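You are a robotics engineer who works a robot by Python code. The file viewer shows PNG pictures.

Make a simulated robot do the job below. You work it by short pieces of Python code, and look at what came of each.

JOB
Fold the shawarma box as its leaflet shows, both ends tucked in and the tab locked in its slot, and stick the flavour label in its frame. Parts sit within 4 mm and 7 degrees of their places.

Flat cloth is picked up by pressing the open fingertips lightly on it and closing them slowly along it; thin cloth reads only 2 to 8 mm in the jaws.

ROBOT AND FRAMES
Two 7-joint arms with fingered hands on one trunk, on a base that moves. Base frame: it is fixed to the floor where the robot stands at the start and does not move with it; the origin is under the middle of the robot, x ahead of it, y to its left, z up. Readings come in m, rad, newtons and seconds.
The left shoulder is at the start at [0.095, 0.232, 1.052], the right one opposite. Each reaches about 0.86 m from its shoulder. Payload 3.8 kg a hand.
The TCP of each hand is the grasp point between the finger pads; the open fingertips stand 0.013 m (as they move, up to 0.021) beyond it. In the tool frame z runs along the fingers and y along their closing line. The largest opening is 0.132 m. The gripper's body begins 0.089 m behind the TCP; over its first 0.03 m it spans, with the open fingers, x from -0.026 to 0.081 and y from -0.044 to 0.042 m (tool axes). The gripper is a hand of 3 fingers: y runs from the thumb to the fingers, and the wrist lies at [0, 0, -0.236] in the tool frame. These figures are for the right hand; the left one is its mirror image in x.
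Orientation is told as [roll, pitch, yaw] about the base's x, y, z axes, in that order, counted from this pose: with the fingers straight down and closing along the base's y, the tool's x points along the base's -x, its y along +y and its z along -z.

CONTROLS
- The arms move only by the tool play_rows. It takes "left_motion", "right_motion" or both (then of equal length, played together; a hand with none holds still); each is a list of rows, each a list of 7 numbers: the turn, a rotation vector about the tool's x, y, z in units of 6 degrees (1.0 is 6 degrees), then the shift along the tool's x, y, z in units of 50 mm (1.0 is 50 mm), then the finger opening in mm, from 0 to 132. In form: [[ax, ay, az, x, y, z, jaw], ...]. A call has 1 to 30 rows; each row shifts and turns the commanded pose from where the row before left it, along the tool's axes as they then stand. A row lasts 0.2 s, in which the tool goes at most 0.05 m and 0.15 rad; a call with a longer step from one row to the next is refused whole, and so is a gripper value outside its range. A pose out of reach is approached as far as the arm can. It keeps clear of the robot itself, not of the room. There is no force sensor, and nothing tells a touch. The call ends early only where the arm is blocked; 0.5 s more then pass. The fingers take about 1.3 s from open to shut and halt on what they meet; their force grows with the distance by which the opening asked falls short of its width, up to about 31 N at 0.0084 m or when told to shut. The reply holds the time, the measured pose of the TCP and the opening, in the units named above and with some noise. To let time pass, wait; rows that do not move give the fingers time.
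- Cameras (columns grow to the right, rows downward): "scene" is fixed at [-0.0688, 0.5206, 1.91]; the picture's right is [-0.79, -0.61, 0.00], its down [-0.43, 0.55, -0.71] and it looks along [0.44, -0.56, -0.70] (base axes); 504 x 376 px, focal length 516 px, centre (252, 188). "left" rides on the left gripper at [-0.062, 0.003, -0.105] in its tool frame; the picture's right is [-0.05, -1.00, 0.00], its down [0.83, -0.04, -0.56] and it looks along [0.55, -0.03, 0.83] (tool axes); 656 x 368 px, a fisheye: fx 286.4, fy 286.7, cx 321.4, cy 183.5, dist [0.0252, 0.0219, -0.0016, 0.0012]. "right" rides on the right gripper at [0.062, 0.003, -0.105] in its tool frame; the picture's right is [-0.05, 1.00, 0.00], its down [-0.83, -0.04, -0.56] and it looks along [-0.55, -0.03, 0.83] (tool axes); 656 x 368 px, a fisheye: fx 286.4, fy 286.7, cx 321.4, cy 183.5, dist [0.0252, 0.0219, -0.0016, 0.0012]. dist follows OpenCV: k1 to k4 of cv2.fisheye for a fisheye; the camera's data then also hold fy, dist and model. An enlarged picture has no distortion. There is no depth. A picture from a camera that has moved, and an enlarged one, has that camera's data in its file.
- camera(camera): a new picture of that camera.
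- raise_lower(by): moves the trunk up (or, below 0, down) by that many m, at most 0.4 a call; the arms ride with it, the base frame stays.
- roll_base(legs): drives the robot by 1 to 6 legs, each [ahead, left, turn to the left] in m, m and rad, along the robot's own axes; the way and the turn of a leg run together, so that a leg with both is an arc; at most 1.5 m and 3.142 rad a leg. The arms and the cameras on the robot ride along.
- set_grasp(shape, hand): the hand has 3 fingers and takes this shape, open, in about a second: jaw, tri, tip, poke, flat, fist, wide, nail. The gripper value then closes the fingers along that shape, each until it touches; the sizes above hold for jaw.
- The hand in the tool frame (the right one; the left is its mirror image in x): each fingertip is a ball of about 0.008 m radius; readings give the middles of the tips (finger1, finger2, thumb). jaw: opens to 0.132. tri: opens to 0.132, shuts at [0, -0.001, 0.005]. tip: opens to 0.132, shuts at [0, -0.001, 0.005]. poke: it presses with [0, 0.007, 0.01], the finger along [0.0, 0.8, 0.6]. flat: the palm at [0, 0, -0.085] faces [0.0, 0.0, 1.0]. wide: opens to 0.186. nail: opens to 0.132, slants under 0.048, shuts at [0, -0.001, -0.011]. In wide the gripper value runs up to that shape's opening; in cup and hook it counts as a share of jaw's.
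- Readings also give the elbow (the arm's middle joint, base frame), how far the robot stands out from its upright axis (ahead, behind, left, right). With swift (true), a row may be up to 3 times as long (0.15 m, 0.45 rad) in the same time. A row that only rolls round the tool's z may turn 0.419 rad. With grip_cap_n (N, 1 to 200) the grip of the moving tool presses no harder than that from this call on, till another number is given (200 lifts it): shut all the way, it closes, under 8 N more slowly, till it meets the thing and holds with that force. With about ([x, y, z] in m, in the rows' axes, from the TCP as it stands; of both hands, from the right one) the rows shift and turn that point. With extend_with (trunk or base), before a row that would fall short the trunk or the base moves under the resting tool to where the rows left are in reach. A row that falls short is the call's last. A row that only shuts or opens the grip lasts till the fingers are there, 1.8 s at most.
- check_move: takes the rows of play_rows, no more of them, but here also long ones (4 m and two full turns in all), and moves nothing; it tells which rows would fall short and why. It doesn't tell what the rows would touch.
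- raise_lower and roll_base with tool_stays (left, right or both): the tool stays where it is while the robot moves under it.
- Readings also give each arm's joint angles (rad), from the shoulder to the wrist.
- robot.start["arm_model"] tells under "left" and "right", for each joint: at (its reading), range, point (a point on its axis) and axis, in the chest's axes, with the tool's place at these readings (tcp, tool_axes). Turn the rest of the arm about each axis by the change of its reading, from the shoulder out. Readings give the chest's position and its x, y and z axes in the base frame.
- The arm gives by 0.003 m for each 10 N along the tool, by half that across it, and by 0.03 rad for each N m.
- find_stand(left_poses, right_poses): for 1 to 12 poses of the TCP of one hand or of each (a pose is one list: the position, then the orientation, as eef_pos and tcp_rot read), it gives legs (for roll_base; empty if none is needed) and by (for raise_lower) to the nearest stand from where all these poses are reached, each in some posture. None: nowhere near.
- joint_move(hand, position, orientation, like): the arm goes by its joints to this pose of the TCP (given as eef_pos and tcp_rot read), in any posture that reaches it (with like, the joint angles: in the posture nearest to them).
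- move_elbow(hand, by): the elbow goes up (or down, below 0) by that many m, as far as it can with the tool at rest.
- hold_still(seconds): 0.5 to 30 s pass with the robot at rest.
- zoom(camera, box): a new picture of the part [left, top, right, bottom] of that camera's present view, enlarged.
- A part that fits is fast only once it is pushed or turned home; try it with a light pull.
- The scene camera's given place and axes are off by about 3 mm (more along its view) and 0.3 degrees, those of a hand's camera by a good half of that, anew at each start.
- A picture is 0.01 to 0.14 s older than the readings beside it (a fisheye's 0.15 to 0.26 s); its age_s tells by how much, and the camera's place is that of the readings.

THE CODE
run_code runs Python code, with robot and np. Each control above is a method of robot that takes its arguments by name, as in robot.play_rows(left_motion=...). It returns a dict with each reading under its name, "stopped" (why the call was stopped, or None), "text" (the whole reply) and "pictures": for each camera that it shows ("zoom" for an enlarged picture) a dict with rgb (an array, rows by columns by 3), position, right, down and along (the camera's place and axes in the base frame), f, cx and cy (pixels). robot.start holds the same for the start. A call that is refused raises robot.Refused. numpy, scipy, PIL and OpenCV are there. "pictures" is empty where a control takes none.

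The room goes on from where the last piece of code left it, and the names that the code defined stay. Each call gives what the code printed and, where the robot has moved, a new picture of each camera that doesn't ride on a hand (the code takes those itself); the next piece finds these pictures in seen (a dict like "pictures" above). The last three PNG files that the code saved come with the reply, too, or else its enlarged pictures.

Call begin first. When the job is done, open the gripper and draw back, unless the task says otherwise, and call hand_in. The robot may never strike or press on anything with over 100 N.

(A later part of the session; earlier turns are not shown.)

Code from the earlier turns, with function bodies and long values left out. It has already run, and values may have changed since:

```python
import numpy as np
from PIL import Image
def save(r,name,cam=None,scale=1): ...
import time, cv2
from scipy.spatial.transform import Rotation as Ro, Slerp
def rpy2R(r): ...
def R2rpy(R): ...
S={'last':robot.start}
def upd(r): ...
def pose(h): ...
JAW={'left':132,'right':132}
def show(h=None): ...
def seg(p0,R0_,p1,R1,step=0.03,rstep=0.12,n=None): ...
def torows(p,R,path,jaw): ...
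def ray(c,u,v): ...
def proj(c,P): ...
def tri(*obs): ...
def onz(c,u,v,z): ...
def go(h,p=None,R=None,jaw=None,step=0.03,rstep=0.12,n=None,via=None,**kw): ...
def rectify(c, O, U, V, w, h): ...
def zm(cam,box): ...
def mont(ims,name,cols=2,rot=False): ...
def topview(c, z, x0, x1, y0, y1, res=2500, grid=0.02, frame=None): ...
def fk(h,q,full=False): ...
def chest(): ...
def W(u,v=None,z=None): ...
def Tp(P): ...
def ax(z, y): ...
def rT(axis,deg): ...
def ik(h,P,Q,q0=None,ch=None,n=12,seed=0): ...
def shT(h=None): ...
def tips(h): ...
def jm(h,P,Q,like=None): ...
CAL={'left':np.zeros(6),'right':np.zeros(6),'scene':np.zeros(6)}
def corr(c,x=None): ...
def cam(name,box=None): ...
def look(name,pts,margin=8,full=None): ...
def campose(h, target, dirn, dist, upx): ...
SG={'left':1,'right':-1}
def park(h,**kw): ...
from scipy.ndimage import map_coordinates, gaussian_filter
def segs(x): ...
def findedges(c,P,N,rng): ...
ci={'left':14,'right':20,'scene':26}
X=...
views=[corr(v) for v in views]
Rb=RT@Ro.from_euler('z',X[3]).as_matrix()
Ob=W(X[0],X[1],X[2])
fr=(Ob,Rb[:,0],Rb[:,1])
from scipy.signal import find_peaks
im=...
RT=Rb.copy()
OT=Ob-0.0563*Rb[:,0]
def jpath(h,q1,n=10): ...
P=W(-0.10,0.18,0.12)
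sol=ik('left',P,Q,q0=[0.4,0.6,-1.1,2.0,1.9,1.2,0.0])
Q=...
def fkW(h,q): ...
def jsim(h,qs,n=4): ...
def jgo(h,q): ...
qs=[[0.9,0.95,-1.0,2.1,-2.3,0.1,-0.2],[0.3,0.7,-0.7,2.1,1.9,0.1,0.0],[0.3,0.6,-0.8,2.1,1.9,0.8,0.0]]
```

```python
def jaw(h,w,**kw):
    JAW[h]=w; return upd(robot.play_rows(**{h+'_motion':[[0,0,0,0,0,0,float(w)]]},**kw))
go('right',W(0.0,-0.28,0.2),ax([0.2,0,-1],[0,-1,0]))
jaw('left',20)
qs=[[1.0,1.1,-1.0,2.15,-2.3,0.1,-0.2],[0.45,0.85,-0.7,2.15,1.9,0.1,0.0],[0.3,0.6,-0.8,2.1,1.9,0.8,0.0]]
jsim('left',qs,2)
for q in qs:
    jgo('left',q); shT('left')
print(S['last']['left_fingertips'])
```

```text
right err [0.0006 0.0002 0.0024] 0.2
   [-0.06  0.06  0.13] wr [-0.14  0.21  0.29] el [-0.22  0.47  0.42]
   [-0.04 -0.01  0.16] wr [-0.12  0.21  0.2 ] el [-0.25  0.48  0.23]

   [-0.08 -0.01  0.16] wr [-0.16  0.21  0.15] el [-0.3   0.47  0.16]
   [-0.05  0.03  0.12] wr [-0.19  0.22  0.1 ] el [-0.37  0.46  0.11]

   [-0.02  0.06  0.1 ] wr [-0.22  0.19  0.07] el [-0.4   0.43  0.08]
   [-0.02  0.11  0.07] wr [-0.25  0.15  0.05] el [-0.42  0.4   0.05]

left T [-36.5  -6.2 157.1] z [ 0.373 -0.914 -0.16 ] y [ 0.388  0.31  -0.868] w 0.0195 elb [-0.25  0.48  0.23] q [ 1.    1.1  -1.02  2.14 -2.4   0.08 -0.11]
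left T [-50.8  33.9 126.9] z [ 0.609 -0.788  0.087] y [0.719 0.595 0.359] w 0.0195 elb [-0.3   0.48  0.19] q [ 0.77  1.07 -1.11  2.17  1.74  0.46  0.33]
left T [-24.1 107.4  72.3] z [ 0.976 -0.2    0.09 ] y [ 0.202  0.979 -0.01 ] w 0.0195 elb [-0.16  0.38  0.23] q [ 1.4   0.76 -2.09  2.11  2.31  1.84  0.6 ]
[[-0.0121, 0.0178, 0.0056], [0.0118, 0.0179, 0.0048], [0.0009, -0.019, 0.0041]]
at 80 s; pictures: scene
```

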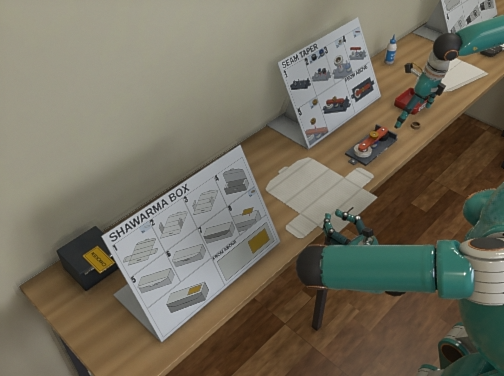

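```python
QLflat=ax([1,0,0],[0,0,-1])
go('left',W(-0.065,0.03,0.001),QLflat,via=[(W(-0.065,0.03,0.08),QLflat)])
shT('left')
P,Q=campose('right',(-0.07,0.03,0.0),(0,1,-0.55),0.30,(0,0,1))
print(Tp(P),RT.T@Q[:,2],ik('right',P,Q,q0=S['last']['right_joint angles'],n=1))
P,Q=campose('right',(-0.07,0.03,0.0),(0,1,-0.55),0.33,(0,-1,-1))
print(Tp(P),RT.T@Q[:,2],ik('right',P,Q,q0=S['last']['right_joint angles'],n=1))
L=cam('left');Image.fromarray(L['rgb']).resize((984,552)).save('l.png')
```

```text
left err [ 0.001  -0.0002 -0.0006] 0.11
left T [-64.   29.9   0.4] z [ 1.    -0.002  0.001] y [ 0.001 -0.    -1.   ] w 0.0195 elb [-0.31  0.32  0.06] q [ 0.72  0.43 -1.44  1.84  2.01  1.59  1.68]
[-0.0693 -0.1231  0.0914] [0.0251 0.9963 0.0825] [(0.36, array([ 1.41,  1.2 , -1.94,  1.63, -2.5 , -1.15, -1.13]), array([-0.22, -0.47,  0.31]))]
[-0.0707 -0.1555  0.0948] [-0.0251  0.4639 -0.8855] [(0.46, array([ 1.48,  1.38, -1.28,  2.05, -1.28,  0.98,  0.87]), array([-0.24, -0.5 ,  0.37]))]
at 84 s; pictures: scene, l.png
```

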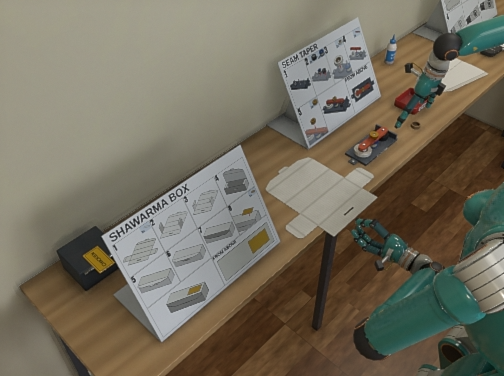

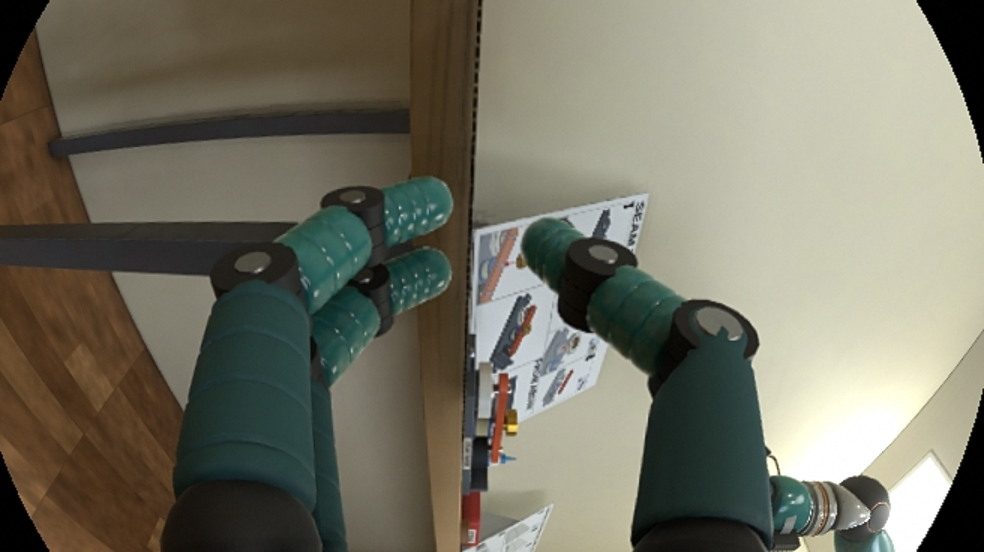

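```python
def sideview(c,xt,res=3000):
    p,Q=c['tool']
    im=rectify(c,p+Q@np.array([xt,0.09,0.03]),Q@np.array([0,-0.18,0]),Q@np.array([0,0,-0.14]),int(.18*res),int(.14*res)).copy()
    for y in np.arange(-80,81,20): 
        u=int((90-y)*res/1000);cv2.line(im,(u,0),(u,im.shape[0]),(255,255,0) if y==0 else (200,200,120),1);cv2.putText(im,str(y),(u+2,12),0,.4,(255,0,0),1)
    for z in np.arange(-100,21,20):
        v=int((30-z)*res/1000);cv2.line(im,(0,v),(im.shape[1],v),(255,255,0) if z==0 else (200,200,120),1);cv2.putText(im,str(z),(2,v-2),0,.4,(255,0,0),1)
    return im
go('left',W(-0.085,0.03,0.001))
ims=[sideview(cam('left'),-0.012)]
jaw('left',0); upd(robot.hold_still(seconds=.5)); print(S['last']['left_fingertips'],S['last']['left_gripper_width']); ims.append(sideview(cam('left'),-0.012))
for sh,w in [('nail',10),('tip',0),('poke',None),('flat',None)]:
    upd(robot.set_grasp(shape=sh,hand='left'))
    if w is not None: jaw('left',w)
    upd(robot.hold_still(seconds=.5)); print(sh,S['last']['left_fingertips'],S['last']['left_gripper_width']); ims.append(sideview(cam('left'),-0.012))
upd(robot.set_grasp(shape='jaw',hand='left')); jaw('left',20)
mont(ims,'a.png',cols=2)
```

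```text
left err [-0.0008  0.0008 -0.0003] 0.29
[[-0.0122, -0.001, 0.0024], [0.0123, -0.0011, 0.0019], [-0.0005, 0.002, -0.0002]] 0.0001
nail [[-0.0121, 0.0132, -0.0103], [0.0118, 0.0132, -0.0103], [-0.0006, -0.0152, -0.0119]] 0.0099
tip [[-0.0115, -0.0013, 0.0024], [0.012, -0.0014, 0.002], [0.0011, 0.0006, -0.0005]] 0.0
poke [[-0.0123, 0.0149, -0.0195], [0.0116, 0.015, -0.0189], [-0.0007, 0.0276, -0.0152]] 0.0
flat [[-0.012, 0.0126, 0.0154], [0.0121, 0.013, 0.0139], [-0.0001, 0.0212, 0.0019]] 0.0
at 105 s; pictures: scene, a.png
```

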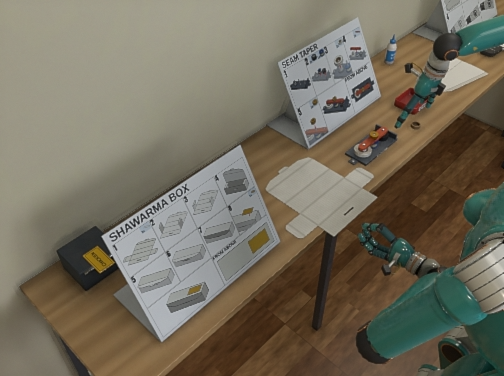

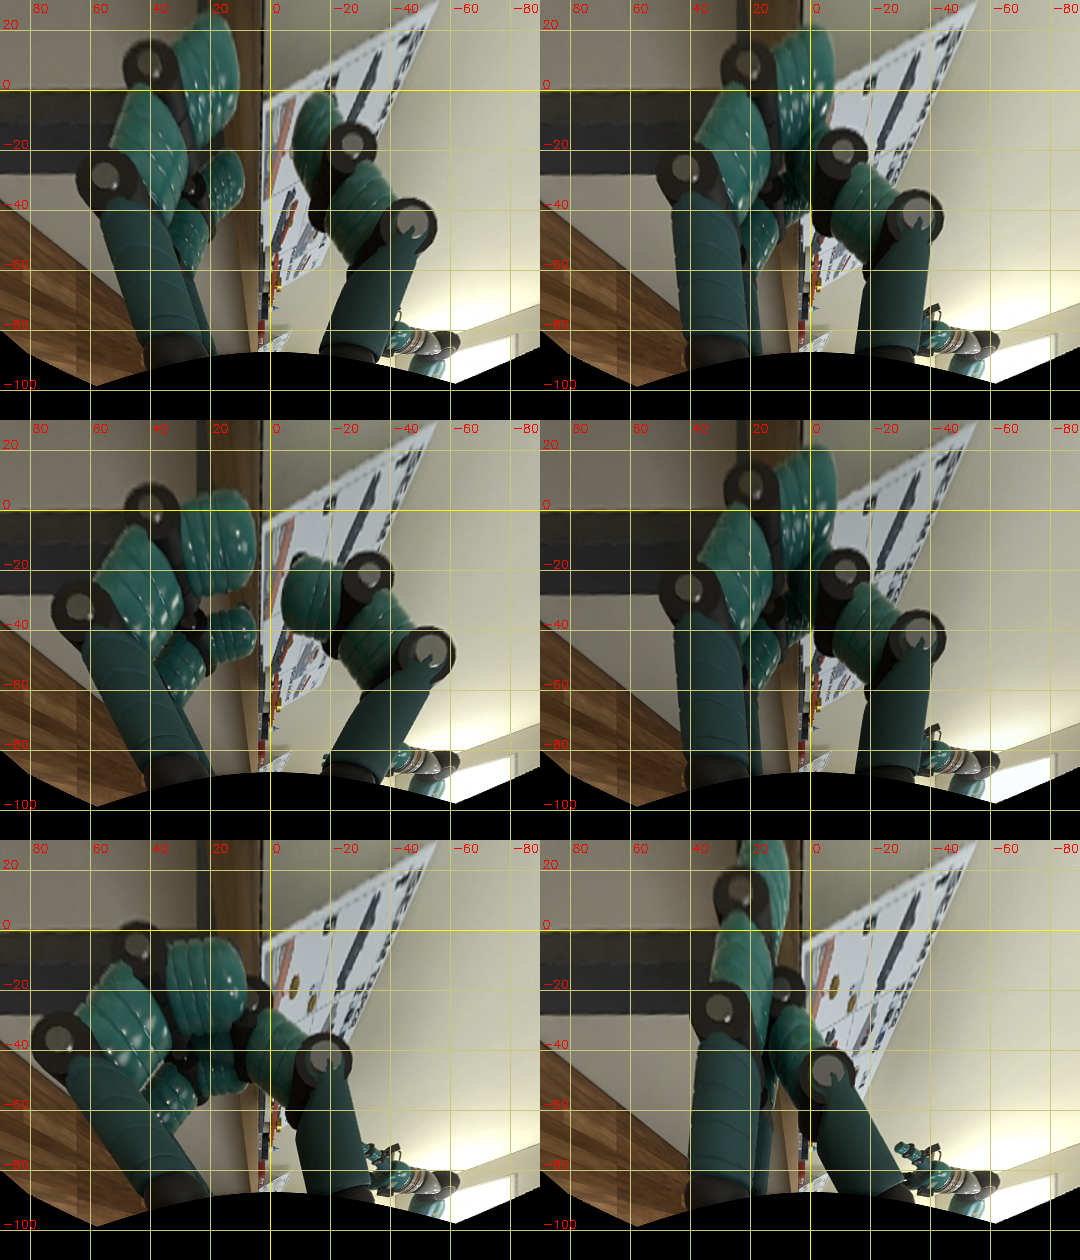

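```python
def pic(h,name=None,scale=1.5):
    c=cam(h); Image.fromarray(c['rgb']).resize((int(c['rgb'].shape[1]*scale),int(c['rgb'].shape[0]*scale)),Image.LANCZOS).save(name or h[0]+'.png'); return c
go('left',W(-0.027,0.0,0.0008),QLflat,via=[(W(-0.06,0,0.0008),QLflat)],step=0.012)
shT('left'); print(tips('left')*1000)
jaw('left',0,grip_cap_n=6); shT('left'); print(tips('left')*1000)
L=pic('left')
Zs=cam('scene',[258,148,388,255]);Image.fromarray(Zs['rgb']).save('z.png')
```

```text
left err [ 0.0001 -0.0017  0.    ] 0.4
left T [-26.7  -1.7   0.8] z [1.    0.006 0.001] y [ 0.001  0.002 -1.   ] w 0.0195 elb [-0.29  0.29  0.06] q [ 0.79  0.34 -1.39  1.7   2.08  1.55  1.68]
[[-21.7973  10.4506 -17.2697]
 [-21.1449 -13.147  -16.6163]
 [-22.8636  -1.5297  19.305 ]]
left T [-27.2  -1.6   0.7] z [ 1.     0.006 -0.001] y [-0.001  0.002 -1.   ] w 0.0 elb [-0.29  0.29  0.06] q [ 0.79  0.34 -1.39  1.7   2.08  1.55  1.68]
[[-21.5454  10.5916  -8.0803]
 [-21.2888 -13.606   -8.7288]
 [-23.1563  -1.1515   8.0976]]
at 108 s; pictures: scene, l.png, z.png
```

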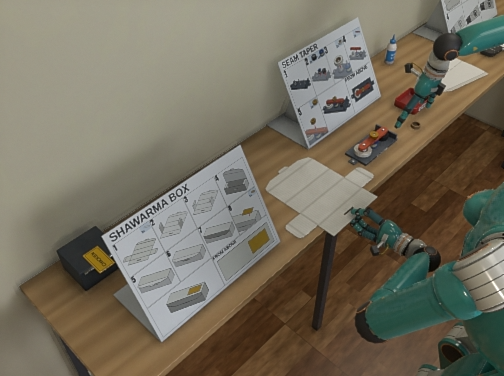

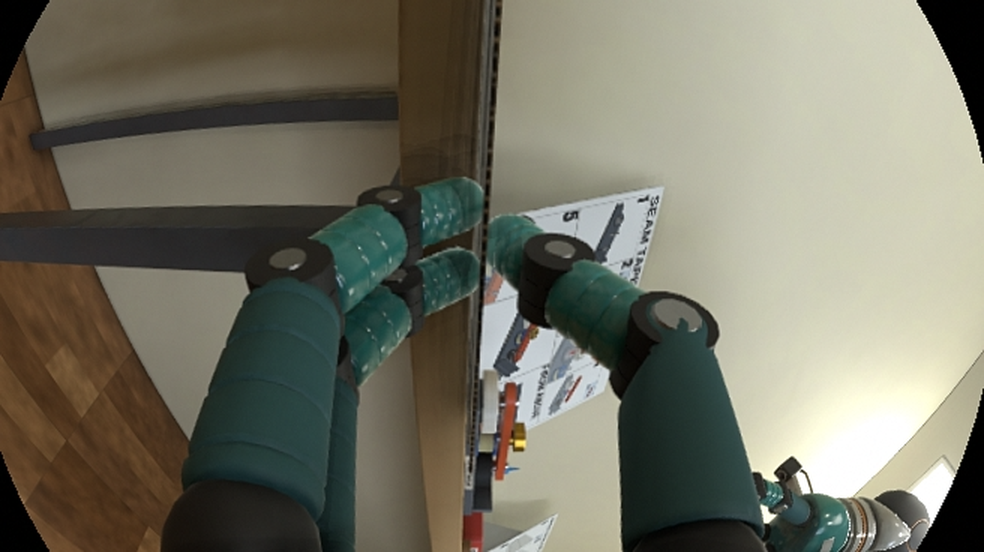

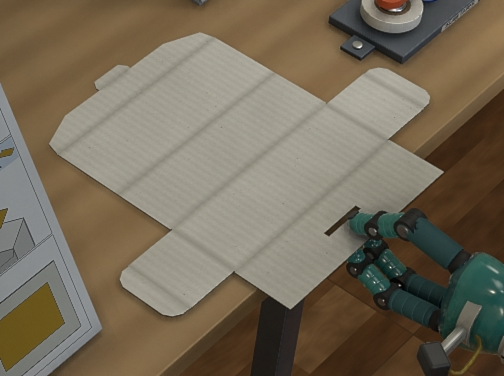

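```python
def meas(n=4):
    acc={'left':[], 'right':[]}
    for i in range(n):
        upd(robot.hold_still(seconds=0.5))
        for h in acc: acc[h].append(pose(h))
    out={}
    for h in acc:
        out[h]=(np.mean([a[0] for a in acc[h]],0),Ro.from_matrix([a[1] for a in acc[h]]).mean().as_matrix(),np.std([a[0] for a in acc[h]],0))
    return out
m=meas(); print(Tp(m['left'][0])*1000,m['left'][2]*1000)
rows=[[0,0,0,0,0,-0.005/0.05,0]]*10
upd(robot.play_rows(left_motion=rows))
m=meas(); print(Tp(m['left'][0])*1000,m['left'][2]*1000)
jaw('left',20)
go('left',W(-0.125,0.0,0.0008),step=0.015)
Zs=cam('scene',[262,155,402,262])
TF=(OT,RT[:,0],RT[:,1])
Image.fromarray(topview(Zs,0.0015,-0.11,0.24,-0.22,0.22,frame=TF)).save('a.png')
```

```text
[-27.1487  -1.6621   0.7   ] [0. 0. 0.]
[-76.639   -1.9368   1.075 ] [0.0433 0.0433 0.0433]
left err [-0.0004  0.0017  0.0003] 0.11
at 117 s; pictures: scene, a.png
```

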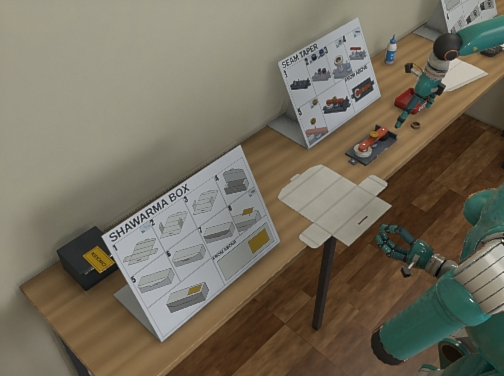

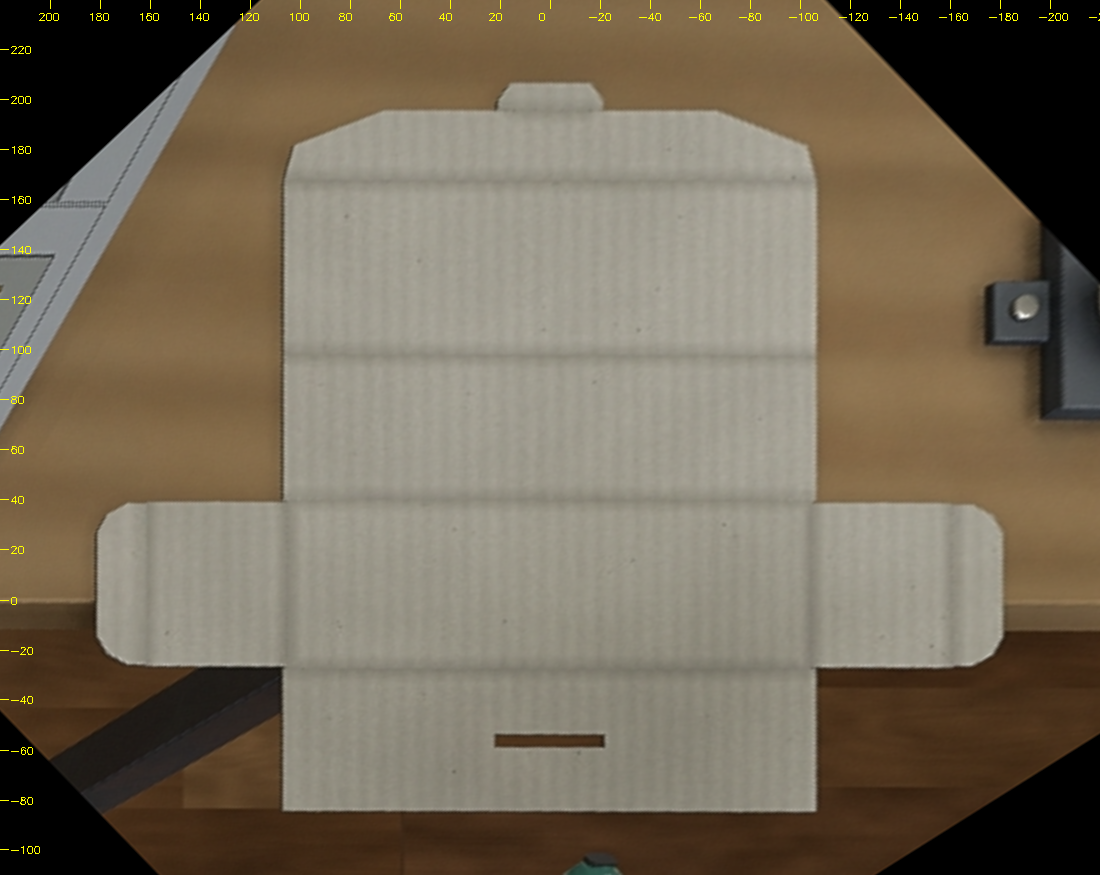

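```python
CMD={h:pose(h) for h in ('left','right')}
def sync(h,k=1.0):
    p,Q=pose(h);a,A=CMD[h]
    CMD[h]=(a+k*(p-a),Ro.from_rotvec(k*Ro.from_matrix(Q@A.T).as_rotvec()).as_matrix()@A)
def play(paths,free=True,quiet=False,**kw):
    n=max(len(p) for p in paths.values()); rows={}
    for h,p in paths.items():
        p=list(p)+[p[-1]]*(n-len(p)); paths[h]=p; rows[h]=torows(*CMD[h],p,JAW[h])
    ok=True
    for i in range(0,n,30):
        r=upd(robot.play_rows(**{h+'_motion':rows[h][i:i+30] for h in rows},**kw))
        bad=[l for l in r['text'].split('\n') if 'reach' in l or 'short' in l or 'block' in l]
        if r['stopped'] or bad: print('!!',bad); ok=False; break
    for h,p in paths.items():
        CMD[h]=(p[-1][0],p[-1][1])
        if len(p[-1])>2: JAW[h]=p[-1][2]
        e=pose(h)
        if not quiet: print(h,'at',np.round(Tp(e[0])*1000,1),'err',np.round((e[0]-CMD[h][0])@RT*1000,1),np.round(np.degrees(Ro.from_matrix(e[1]@CMD[h][1].T).as_rotvec())@RT,1))
        if not ok: sync(h)
        elif free: sync(h,0.3)
    return ok
def mkpath(h,wps,step=0.03,rstep=0.12,start=None):
    a,A=start or CMD[h];path=[]
    for w in wps:
        q=a if w[0] is None else np.array(w[0],float); Q=A if (len(w)<2 or w[1] is None) else w[1]
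        s=seg(a,A,q,Q,step,rstep)
        if len(w)>2: s=[(x[0],x[1],w[2]) for x in s]
        path+=s; a,A=q,Q
    return path
def go(h,p=None,R=None,jaw=None,step=0.03,rstep=0.12,via=None,free=True,**kw):
    if jaw is not None: JAW[h]=jaw
    return play({h:mkpath(h,(via or [])+[(p,R)],step,rstep)},free=free,**kw)
def rel(h,d,free=False,step=0.005,**kw): return go(h,CMD[h][0]+RT@np.array(d,float),free=free,step=step,**kw)
def jm(h,P,Q,like=None):
    kw={} if like is None else {'like':[float(x) for x in like]}
    r=upd(robot.joint_move(hand=h,position=[float(x) for x in P],orientation=[float(x) for x in R2rpy(Q)],**kw)); CMD[h]=(P,Q); sync(h,0.3); return r
def chk(h,path,start=None):
    rows=torows(*CMD[h],path,JAW[h]); print(robot.check_move(**{h+'_motion':rows})['text'].split('\n')[0:2])
QRv=ax([0,0,-1],[0,-1,0]);QLv=ax([0,0,-1],[0,1,0])
go('left',W(-0.10,0.135,0.0008),QLflat)
go('right',W(0.023,-0.045,0.08),QRv,jaw=70)
go('right',W(0.023,-0.045,0.020),step=0.015)
for z in (0.016,0.0145,0.013,0.0115):
    go('right',W(0.023,-0.045,z),step=0.002,free=False); print(np.round(tips('right')*1000,1).tolist(),S['last']['right_gripper_width'])
```

```text
left at [-98.4 133.7   0.2] err [ 1.6 -1.3 -0.6] [-0.2 -0.2 -0.2]
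right at [ 21.3 -44.1  77.9] err [-1.7  0.9 -2.1] [ 0.1  0.1 -0.4]
right at [ 22.7 -44.1  20.6] err [-0.3  0.9  0.6] [ 0.1  0.  -0.3]
right at [ 21.9 -45.8  15.9] err [-1.1 -0.8 -0.1] [ 0.2 -0.1 -0.2]
[[34.5, -88.6, 11.8], [10.1, -88.6, 10.7], [21.9, -1.4, 12.5]] 0.0695
right at [ 21.6 -45.7  14.1] err [-1.4 -0.7 -0.4] [ 0.2 -0.1 -0.2]
[[34.3, -88.6, 10.0], [9.9, -88.5, 8.9], [21.7, -1.3, 10.7]] 0.0695
right at [ 22.8 -44.8  14.1] err [-0.2  0.2  1.1] [ 0.1 -0.1 -0.2]
[[35.4, -87.6, 10.1], [11.0, -87.6, 9.0], [22.8, -0.4, 10.6]] 0.0696
right at [ 22.7 -44.5  14.2] err [-0.3  0.5  2.7] [-0.2 -0.2 -0.1]
[[35.4, -87.4, 10.4], [11.0, -87.3, 9.3], [22.8, -0.1, 10.5]] 0.0703
at 124 s; pictures: scene
```

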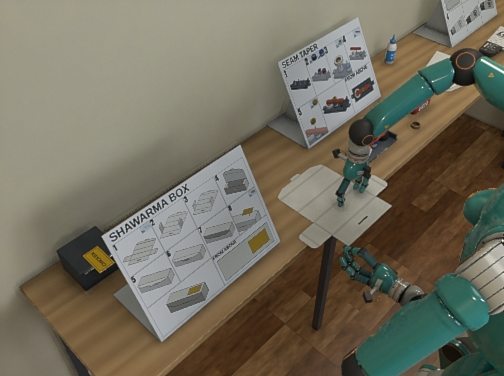

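```python
U0,V0=0.0063,0.0
def endpose(s,th,r,n,u,lag=0):
    # s=+1 left end, -1 right end; th fold angle; r along wall, n toward inside
    t=np.radians(th); a=np.array([0,s*np.cos(t),np.sin(t)]); nn=np.array([0,-s*np.sin(t),np.cos(t)])
    p=np.array([u,V0+s*0.1047,0.00075])+r*a+n*nn
    t2=np.radians(th-lag); n2=np.array([0,-s*np.sin(t2),np.cos(t2)])
    return W(p),ax([1,0,0],-n2)
path=[endpose(1,t,0.036,0.003,-0.0195) for t in np.arange(0,91,6)]
chk('left',path)
go('left',*endpose(1,0,0.036,0,-0.06),jaw=12,step=0.015)
go('left',*endpose(1,0,0.036,0,-0.0195),step=0.01)
L=pic('left','a.png')
jaw('left',8)
play({'left':[endpose(1,t,0.036,0.003,-0.0195) for t in np.arange(0,46,5)]})
L=pic('left','b.png');R=pic('right')
```

```text
['every row is in reach', 'left fingertips at the last pose, as now bent (base frame): [[0.34, -0.347, 0.85], [0.34, -0.347, 0.826], [0.335, -0.383, 0.838]]']
left at [-59.6 140.9   1.6] err [0.4 0.2 0.9] [-0.2 -0.2 -0.1]
left at [-20.1 139.6   1.1] err [-0.6 -1.1  0.3] [-0.2 -0.2 -0.1]
left at [-19.5 128.8  26.4] err [-0.   0.8 -1.9] [ 0.1  0.1 -0.2]
at 130 s; pictures: scene, a.png, b.png, r.png
```

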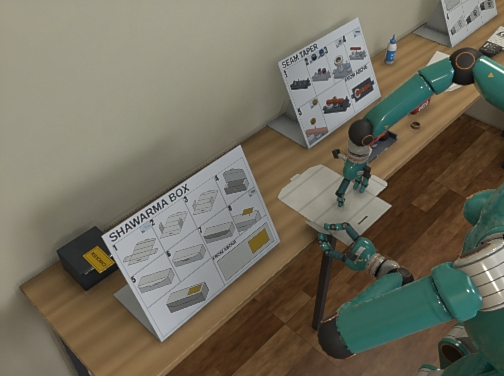

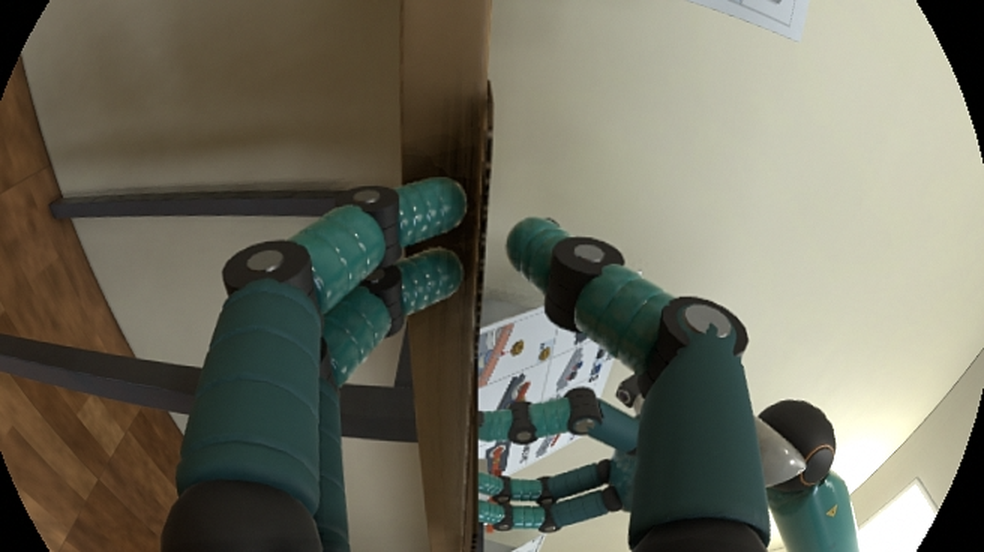

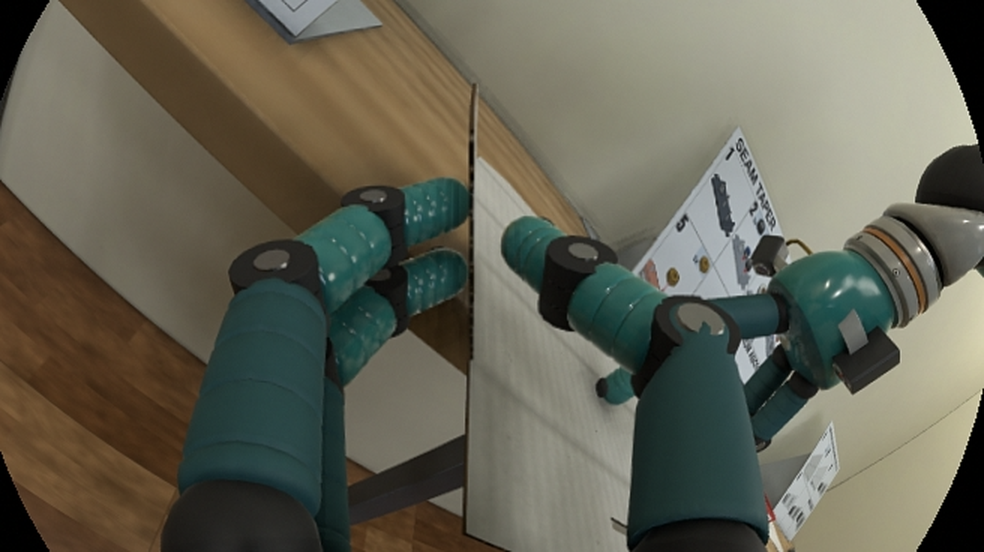

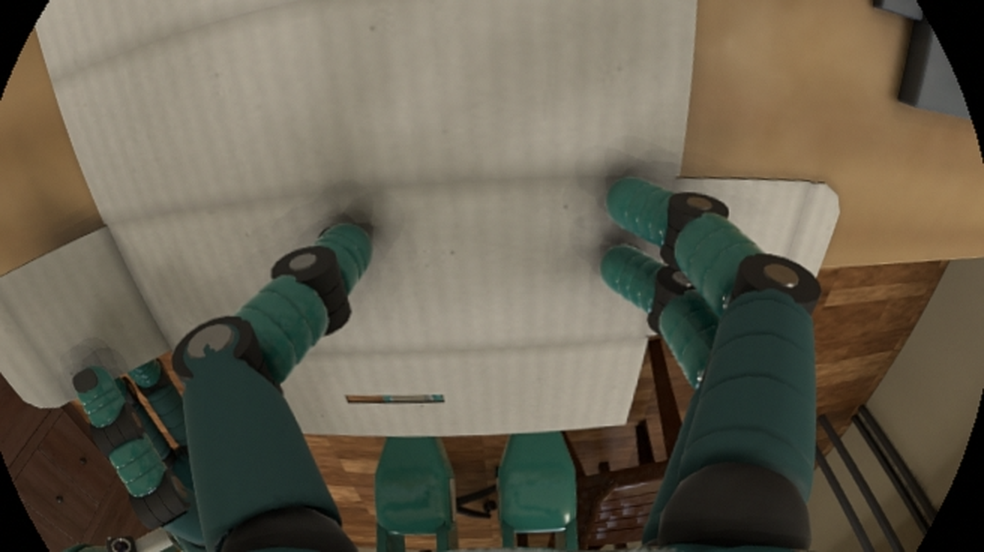

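```python
BX=dict(u=0.0063,v=0.0,yaw=0.0,z=0.00075,eL=0,eR=0,tL=0,tR=0,f=0,b=0,l=0,p=0,t=0)
def panels(B):
    def rot(a,deg): return Ro.from_rotvec(np.array(a,float)*np.radians(deg)).as_matrix()
    O=np.array([B['u'],B['v'],B['z']]);Rz=rot([0,0,1],B['yaw'])@rot([0,1,0],B.get('pitch',0))@rot([1,0,0],B.get('roll',0)); out={};F={}
    def add(n,o,R,pts): F[n]=(o,R); out[n]=o+np.c_[np.array(pts)/1000,np.zeros(len(pts))]@R.T
    def child(par,off,yaw,ang):
        o,R=F[par]; return o+R@np.array([off[0],off[1],0])/1000, R@rot([0,0,1],yaw)@rot([0,-1,0],ang)
    rect=lambda L,w:[(0,-w),(L,-w),(L,w),(0,w)]
    add('bot',O,Rz,[(-34,-104.7),(34,-104.7),(34,104.7),(-34,104.7)])
    for n,s in (('L',1),('R',-1)):
        add('e'+n,*child('bot',(0,s*104.7),90*s,B['e'+n]),rect(55.7,32.8))
        add('t'+n,*child('e'+n,(55.7,0),0,B['t'+n]),[(0,-32.3),(8,-32.3),(16.5,-28),(20.4,-20.5),(20.4,20.5),(16.5,28),(8,32.3),(0,32.3)])
    add('f',*child('bot',(-34,0),180,B['f']),rect(56.6,106.3))
    add('slot',*F['f'],[(25.7,-22),(31.4,-22),(31.4,22),(25.7,22)])
    add('b',*child('bot',(34,0),0,B['b']),rect(57.5,106.3))
    add('l',*child('b',(57.5,0),0,B['l']),rect(70.1,106.3))
    add('p',*child('l',(70.1,0),0,B['p']),[(0,-106.3),(14,-102.5),(28.3,-67),(28.3,67),(14,102.5),(0,106.3)])
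    add('t',*child('p',(28.3,0),0,B['t']),[(0,-21),(5,-21),(11,-16),(11,16),(5,21),(0,21)])
    return out,F
def overlay(c,B=None,scale=1.5,only=None,extra=None):
    im=cv2.resize(c['rgb'],None,fx=scale,fy=scale,interpolation=cv2.INTER_CUBIC)
    for n,pts in panels(B or BX)[0].items():
        if only and n not in only: continue
        for a,b in zip(pts,np.roll(pts,-1,0)):
            k=max(2,int(np.linalg.norm(a-b)/0.004)); P=np.array([W(a+(b-a)*t) for t in np.linspace(0,1,k)])
            ok=(P-c['position'])@c['along']>0.005
            for q in (proj(c,P)[ok]+.5)*scale-.5:
                if abs(q).max()<5000: cv2.circle(im,(int(q[0]*4),int(q[1]*4)),4,(255,0,0),-1,cv2.LINE_AA,2)
    return im
def sv(im,n): Image.fromarray(im).save(n)
def frontview(c,u,v0,v1,z0,z1,res=5000,fan=None):
    w=int((v1-v0)*res);h=int((z1-z0)*res)
    im=rectify(c,W(u,v1,z1),-RT[:,1]*(v1-v0),np.array([0,0,-(z1-z0)]),w,h).copy()
    if fan:
        (hv,hz,s,angs)=fan
        for a in angs:
            for r in (0.02,0.04,0.0557,0.076):
                q=(int((v1-hv-s*r*np.cos(np.radians(a)))*res),int((z1-hz-r*np.sin(np.radians(a)))*res)); cv2.circle(im,q,1,(255,0,0),-1)
            cv2.putText(im,str(a),(q[0]-8,q[1]-6),0,.4,(255,0,0),1)
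    return im
play({'left':[endpose(1,t,0.036,0.003,-0.0195) for t in np.arange(50,96,5)]})
L1=cam('left')
jaw('left',30)
go('left',*endpose(1,85,0.036,0.0,-0.06),via=[endpose(1,85,0.036,0.0,-0.0195)],step=0.008,rstep=0.05)
upd(robot.hold_still(seconds=1))
L=cam('left')
fan=(0.1047,0.00075,1,range(40,131,10))
mont([frontview(c,U0-0.0328,0.05,0.18,-0.01,0.09,fan=fan) for c in (L1,L)],'a.png')
sv(overlay(cam('right'),dict(BX,eL=75)),'r.png')
```

```text
left at [-19.4  98.6  36.5] err [0.1 0.  0.1] [-0.2  0.1  0.1]
left at [-59.6 106.2  36.1] err [ 0.4 -1.6 -0.5] [0.3 0.1 0.2]
at 137 s; pictures: scene, a.png, r.png
```

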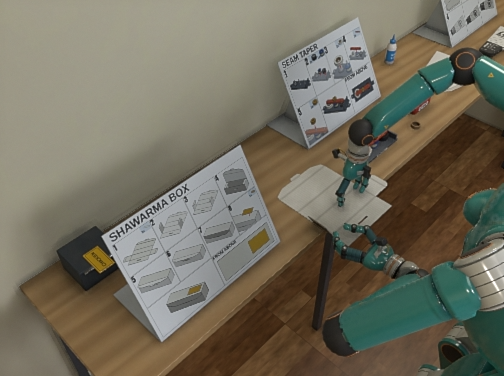

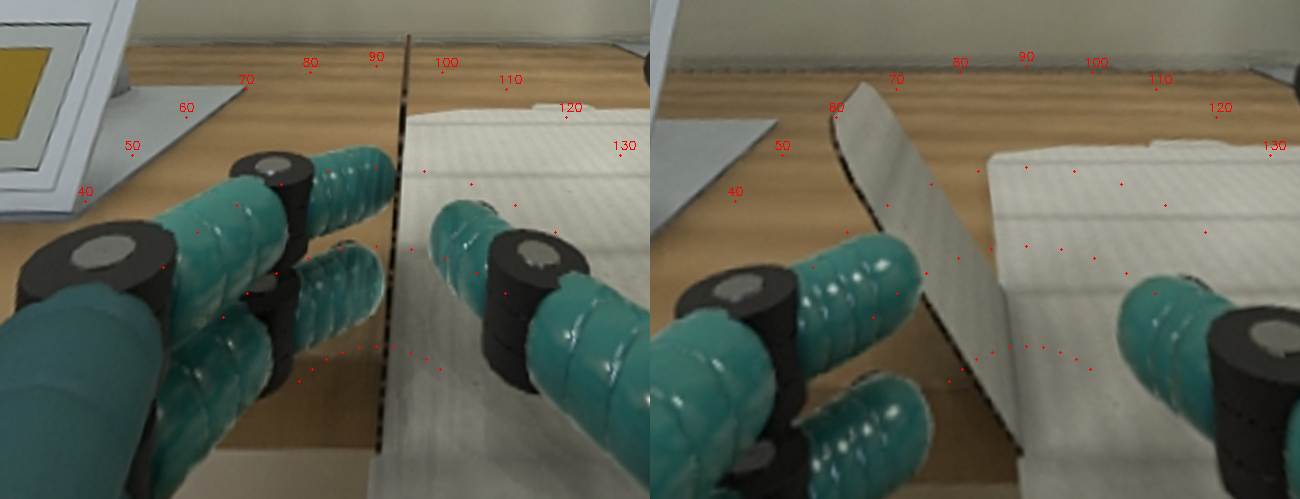

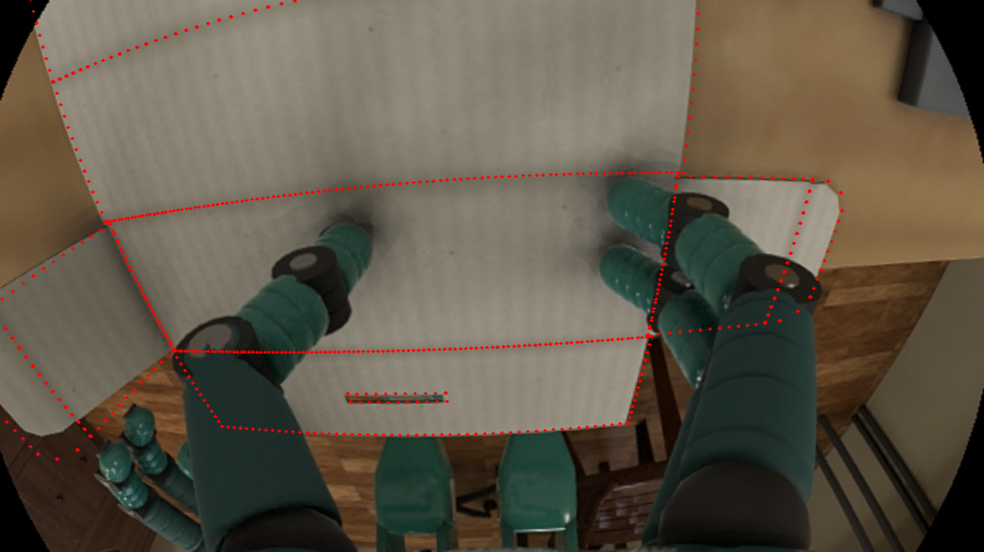

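```python
def pushend(h,s,th,r=0.042,u=-0.0145,gap=0.0,w=40):
    # lower finger's ball touches the outside of the end wall at radius r
    t=np.radians(th); a=np.array([0,s*np.cos(t),np.sin(t)]); nn=np.array([0,-s*np.sin(t),np.cos(t)])
    c=np.array([u,BX['v']+s*0.1047,0.00075])+r*a-(0.00875+gap)*nn
    t2=np.radians(min(th-4,90)); n2=np.array([0,-s*np.sin(t2),np.cos(t2)])
    Q=ax([1,0,0],-n2); loc=np.array([0.012*SG[h],w/2000+0.008,0.005])
    return W(c)-Q@loc,Q
go('left',*pushend('left',1,58,u=-0.05,gap=0.008),jaw=40,step=0.015)
go('left',*pushend('left',1,58,gap=0.008),step=0.01)
play({'left':[pushend('left',1,t) for t in list(np.arange(58,119,5))+[120,122,122]]})
L1=cam('left')
play({'left':[pushend('left',1,t) for t in np.arange(117,70,-6)]})
upd(robot.hold_still(seconds=1))
L=cam('left')
mont([frontview(c,U0-0.0328,0.05,0.18,-0.01,0.09,fan=fan) for c in (L1,L)],'a.png')
```

```text
left at [-56.4 126.2  54. ] err [-1.4  0.7  0.3] [0.1 0.  0.1]
left at [-19.2 125.6  53.5] err [ 0.3  0.  -0.2] [-0.   0.   0.2]
left at [-19.5  63.4  53.8] err [0.  1.5 0.8] [-0.3  0.1 -0.2]
left at [-20.2 101.9  59.6] err [-0.7  0.5  0.1] [-0.1 -0.4 -0. ]
at 145 s; pictures: scene, a.png
```

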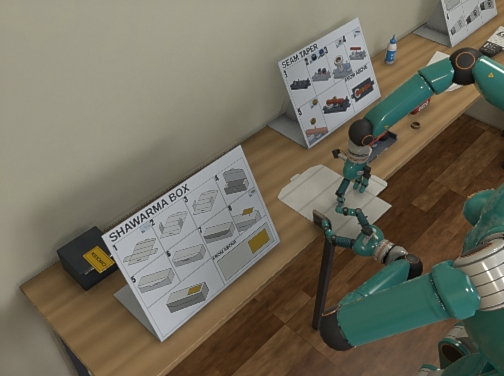

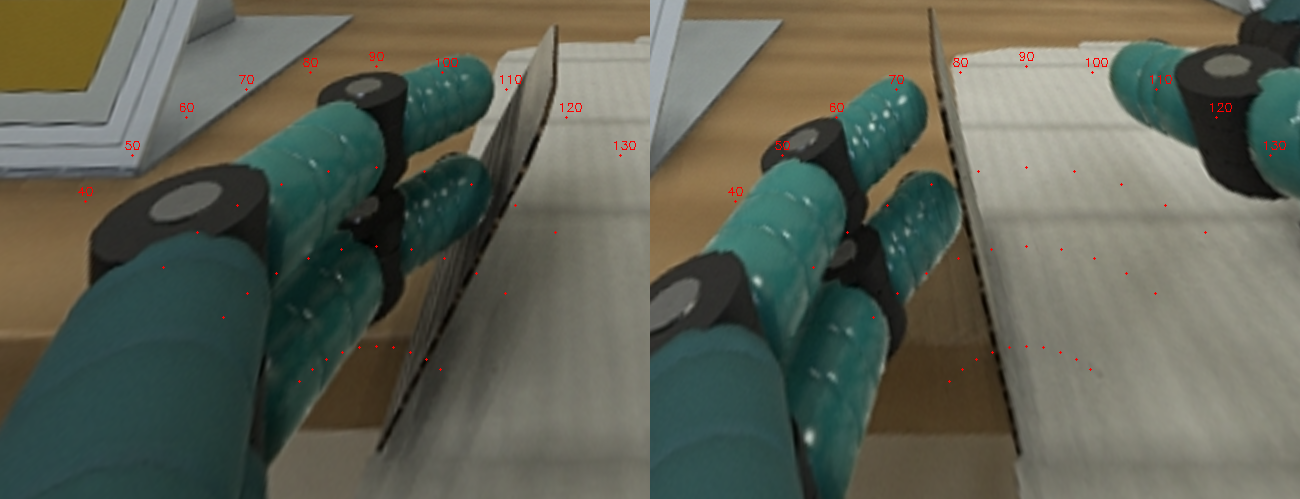

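```python
play({'left':[pushend('left',1,t) for t in (70,65,60)]})
upd(robot.hold_still(seconds=1))
L=cam('left')
upd(robot.hold_still(seconds=10))
L2=cam('left')
mont([frontview(c,U0-0.0328,0.05,0.18,-0.01,0.09,fan=fan) for c in (L,L2)],'a.png')
```

```text
left at [-18.3 115.7  57.5] err [ 1.2 -1.1 -0.9] [ 0.2  0.  -0.2]
at 157 s; pictures: scene, a.png
```

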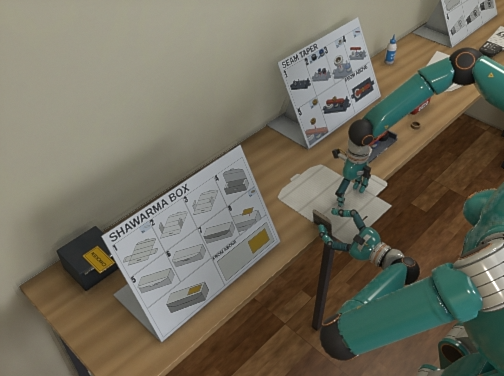

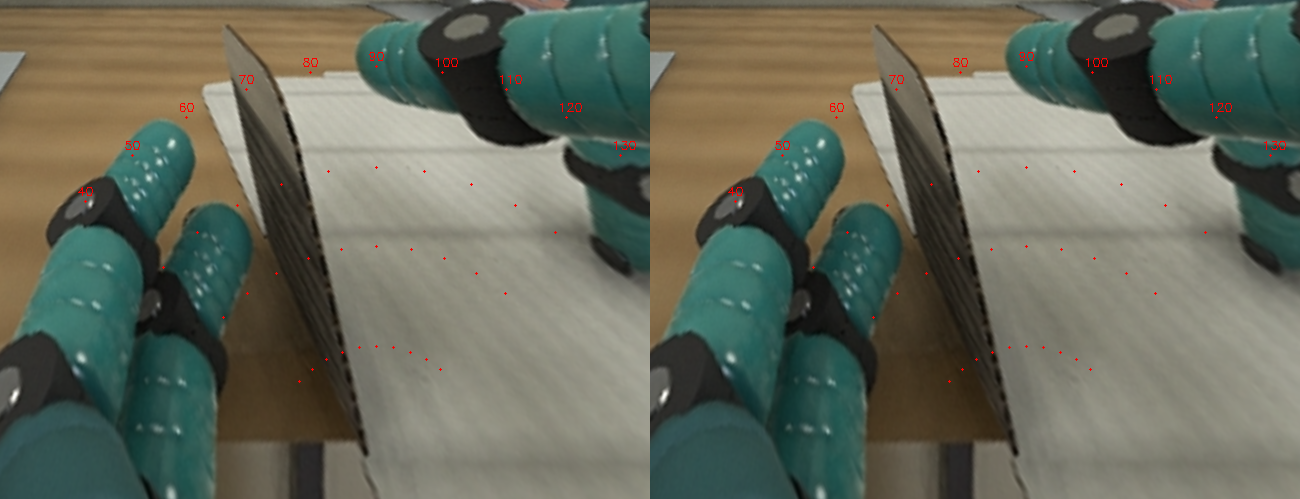

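```python
play({'left':[pushend('left',1,t) for t in list(np.arange(66,133,6))+[135,137,137]]})
L1=cam('left')
play({'left':[pushend('left',1,t) for t in np.arange(131,70,-7)]})
upd(robot.hold_still(seconds=1))
L=cam('left')
fan=(0.1047,0.00075,1,range(60,151,10))
mont([frontview(c,U0-0.0328,0.03,0.16,-0.01,0.09,fan=fan) for c in (L1,L)],'a.png')
```

```text
left at [-19.5  53.9  48.8] err [0. 2. 1.] [-0.1  0.1  0.1]
left at [-19.4 101.4  59.9] err [ 0.1 -0.1  0.4] [-0.1 -0.1 -0. ]
at 164 s; pictures: scene, a.png
```

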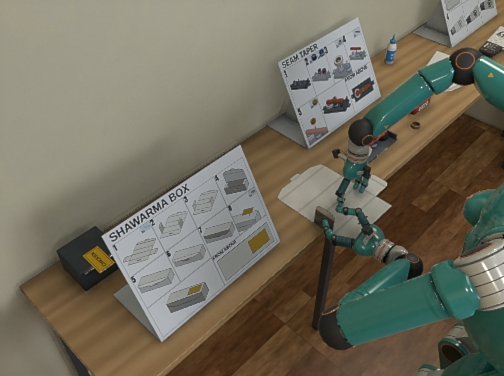

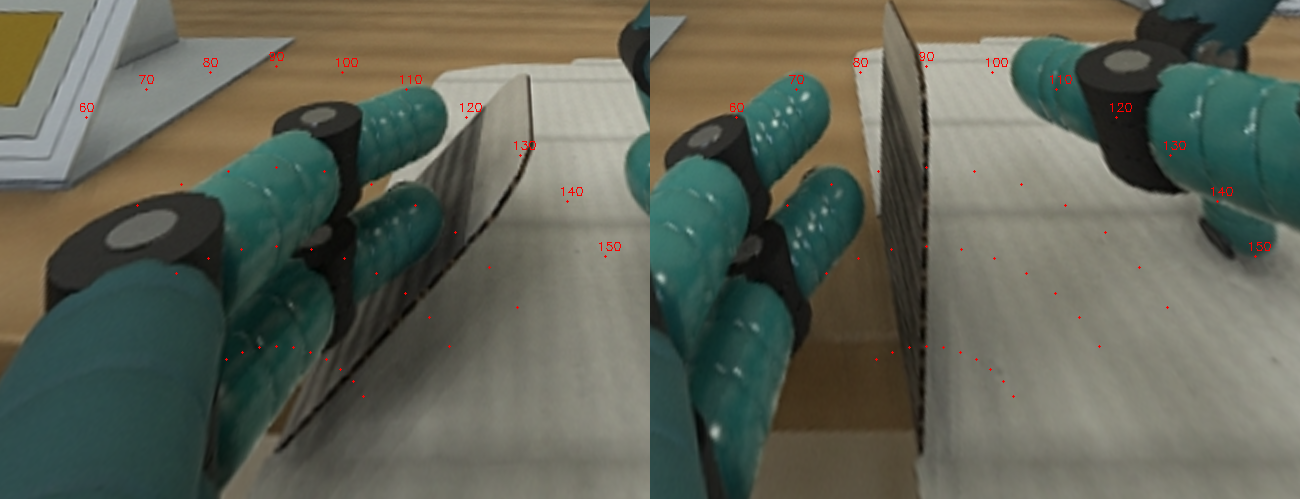

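```python
BX['eL']=91
rel('left',[-0.05,0,0],free=True,step=0.015)
go('left',W(-0.06,0.16,0.14),ax([1,-0.4,0],[0,1,0]),jaw=10)
rel('right',[0,0,0.01]); rel('right',[0,0,0.12],free=True,step=0.03)
go('right',W(0.0,-0.28,0.2),ax([0.2,0,-1],[0,-1,0]),jaw=10)
shT()
qa=[1.25,1.2,-1.1,2.1,-2.2,0.25,-0.3]; qc=[1.25,1.2,-1.1,2.1,1.9,0.3,0.3]
jsim('left',[qc,qa,[1.8,1.2,-1.2,2.0,-1.5,1.3,-0.3]],3)
```

```text
left at [-68.   99.5  60.2] err [ 1.5 -2.   0.6] [-0.  -0.1 -0. ]
left at [-60.  159.1 141.1] err [ 0.  -0.9  1.1] [ 0.3  0.1 -0.2]
right at [ 23.1 -44.4  22.9] err [0.1 0.6 1.4] [-0.  -0.1 -0.1]
right at [ 24.9 -48.2 140.6] err [ 1.9 -3.2 -0.9] [ 0.2 -0.  -0.1]
right at [   0.4 -278.8  199. ] err [ 0.4  1.2 -1. ] [-0.1  0.   0.3]
left T [-60.  158.7 141.3] z [ 0.927 -0.374 -0.   ] y [0.374 0.927 0.001] w 0.0092 elb [-0.29  0.51  0.27] q [ 1.01  1.3  -1.62  2.46  2.13  1.24  0.41]
right T [   0.4 -278.8  199. ] z [ 0.196 -0.001 -0.981] y [ 0.005 -1.     0.002] w 0.0103 elb [-0.26 -0.47  0.51] q [ 2.37  1.41 -2.08  1.94 -1.33  1.12 -0.71]
   [-0.02  0.1   0.2 ] wr [-0.21  0.24  0.16] el [-0.27  0.5   0.28]
   [0.01 0.05 0.25] wr [-0.15  0.23  0.21] el [-0.25  0.49  0.29]
   [0.03 0.02 0.31] wr [-0.09  0.22  0.27] el [-0.23  0.48  0.3 ]

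   [-0.05 -0.01  0.29] wr [-0.09  0.22  0.27] el [-0.23  0.48  0.3 ]
   [-0.05 -0.    0.21] wr [-0.09  0.22  0.27] el [-0.23  0.48  0.3 ]
   [0.02 0.03 0.19] wr [-0.09  0.22  0.27] el [-0.23  0.48  0.3 ]

   [0.04 0.05 0.19] wr [-0.07  0.21  0.32] el [-0.21  0.47  0.34]
   [0.03 0.08 0.2 ] wr [-0.07  0.19  0.38] el [-0.2   0.46  0.38]
   [-0.01  0.12  0.22] wr [-0.07  0.17  0.44] el [-0.2   0.44  0.42]
at 171 s; pictures: scene
```

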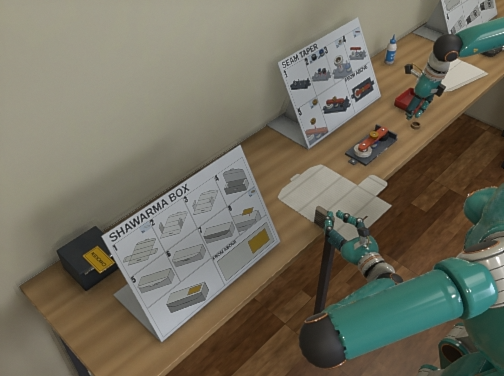

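```python
def parkV(h):
    s=SG[h]; return go(h,W(-0.04,0.24*s,0.26),ax([0.25,0,-1],[0,s,0]))
def toV(h):
    for q in [qc,qa,[1.8,1.2,-1.2,2.0,-1.5,1.3,-0.3]]: jgo(h,q)
    parkV(h); shT(h)
def toH(h):
    for q in [qa,qc,[1.0,1.2,-1.5,2.35,2.1,1.2,0.4]]: jgo(h,q)
    shT(h)
toV('left'); toH('right')
```

```text
left at [-40.1 241.7 259.3] err [-0.1  1.7 -0.7] [ 0.1 -0.1 -0.1]
left T [-40.1 241.7 259.3] z [ 0.244  0.001 -0.97 ] y [0.002 1.    0.002] w 0.0092 elb [-0.26  0.49  0.44] q [ 1.84  1.46 -1.1   2.1  -1.43  1.59 -0.49]
right T [ -26.7 -130.9  141.7] z [0.914 0.396 0.089] y [ 0.396 -0.918  0.01 ] w 0.0103 elb [-0.28 -0.5   0.23] q [ 0.94  1.19 -1.43  2.34  2.1   1.16  0.38]
at 193 s; pictures: scene
```

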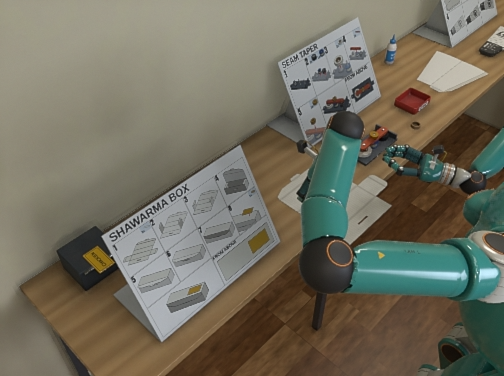

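```python
go('right',W(-0.07,-0.14,0.08),ax([1,0,0],[0,0,-1]),jaw=12)
go('right',*endpose(-1,0,0.036,0,-0.06),step=0.02)
go('left',W(0.023,0.028,0.12),QLv,jaw=35)
go('left',W(0.023,0.028,0.022),step=0.015)
for z in (0.016,0.0135,0.0115):
    go('left',W(0.023,0.028,z),step=0.002,free=False); print(np.round(tips('left')*1000,1).tolist())
go('right',*endpose(-1,0,0.036,0,-0.0195),step=0.01)
sv(overlay(cam('left')),'l.png');sv(overlay(cam('right'),only=['eR','tR']),'r.png')
```

```text
right at [ -69.9 -140.7   80.2] err [ 0.1 -0.7  0.2] [-0.2  0.1 -0.2]
right at [ -59.8 -140.1    0.7] err [ 0.2  0.6 -0. ] [ 0.1 -0.  -0.3]
left at [ 25.1  29.  119.7] err [ 2.1  1.  -0.3] [0.1 0.1 0. ]
left at [22.6 28.  21.3] err [-0.4  0.  -0.7] [ 0.1 -0.   0. ]
left at [22.8 27.2 16.6] err [-0.2 -0.8  0.6] [-0.1 -0.2  0.1]
[[34.6, 53.2, 11.9], [10.3, 53.2, 11.7], [23.1, 1.1, 12.5]]
left at [23.1 26.9 14.3] err [ 0.1 -1.1  0.8] [-0.  -0.1  0.2]
[[34.9, 52.9, 9.6], [10.6, 53.0, 9.4], [23.4, 0.8, 10.2]]
left at [23.2 26.7 14.2] err [ 0.2 -1.3  2.7] [-0.  -0.1  0.2]
[[34.9, 52.7, 9.5], [10.6, 52.8, 9.3], [23.5, 0.6, 10.1]]
right at [ -20.2 -140.6    0.5] err [-0.7  0.1 -0.2] [-0.   0.1  0.3]
at 205 s; pictures: scene, l.png, r.png
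```

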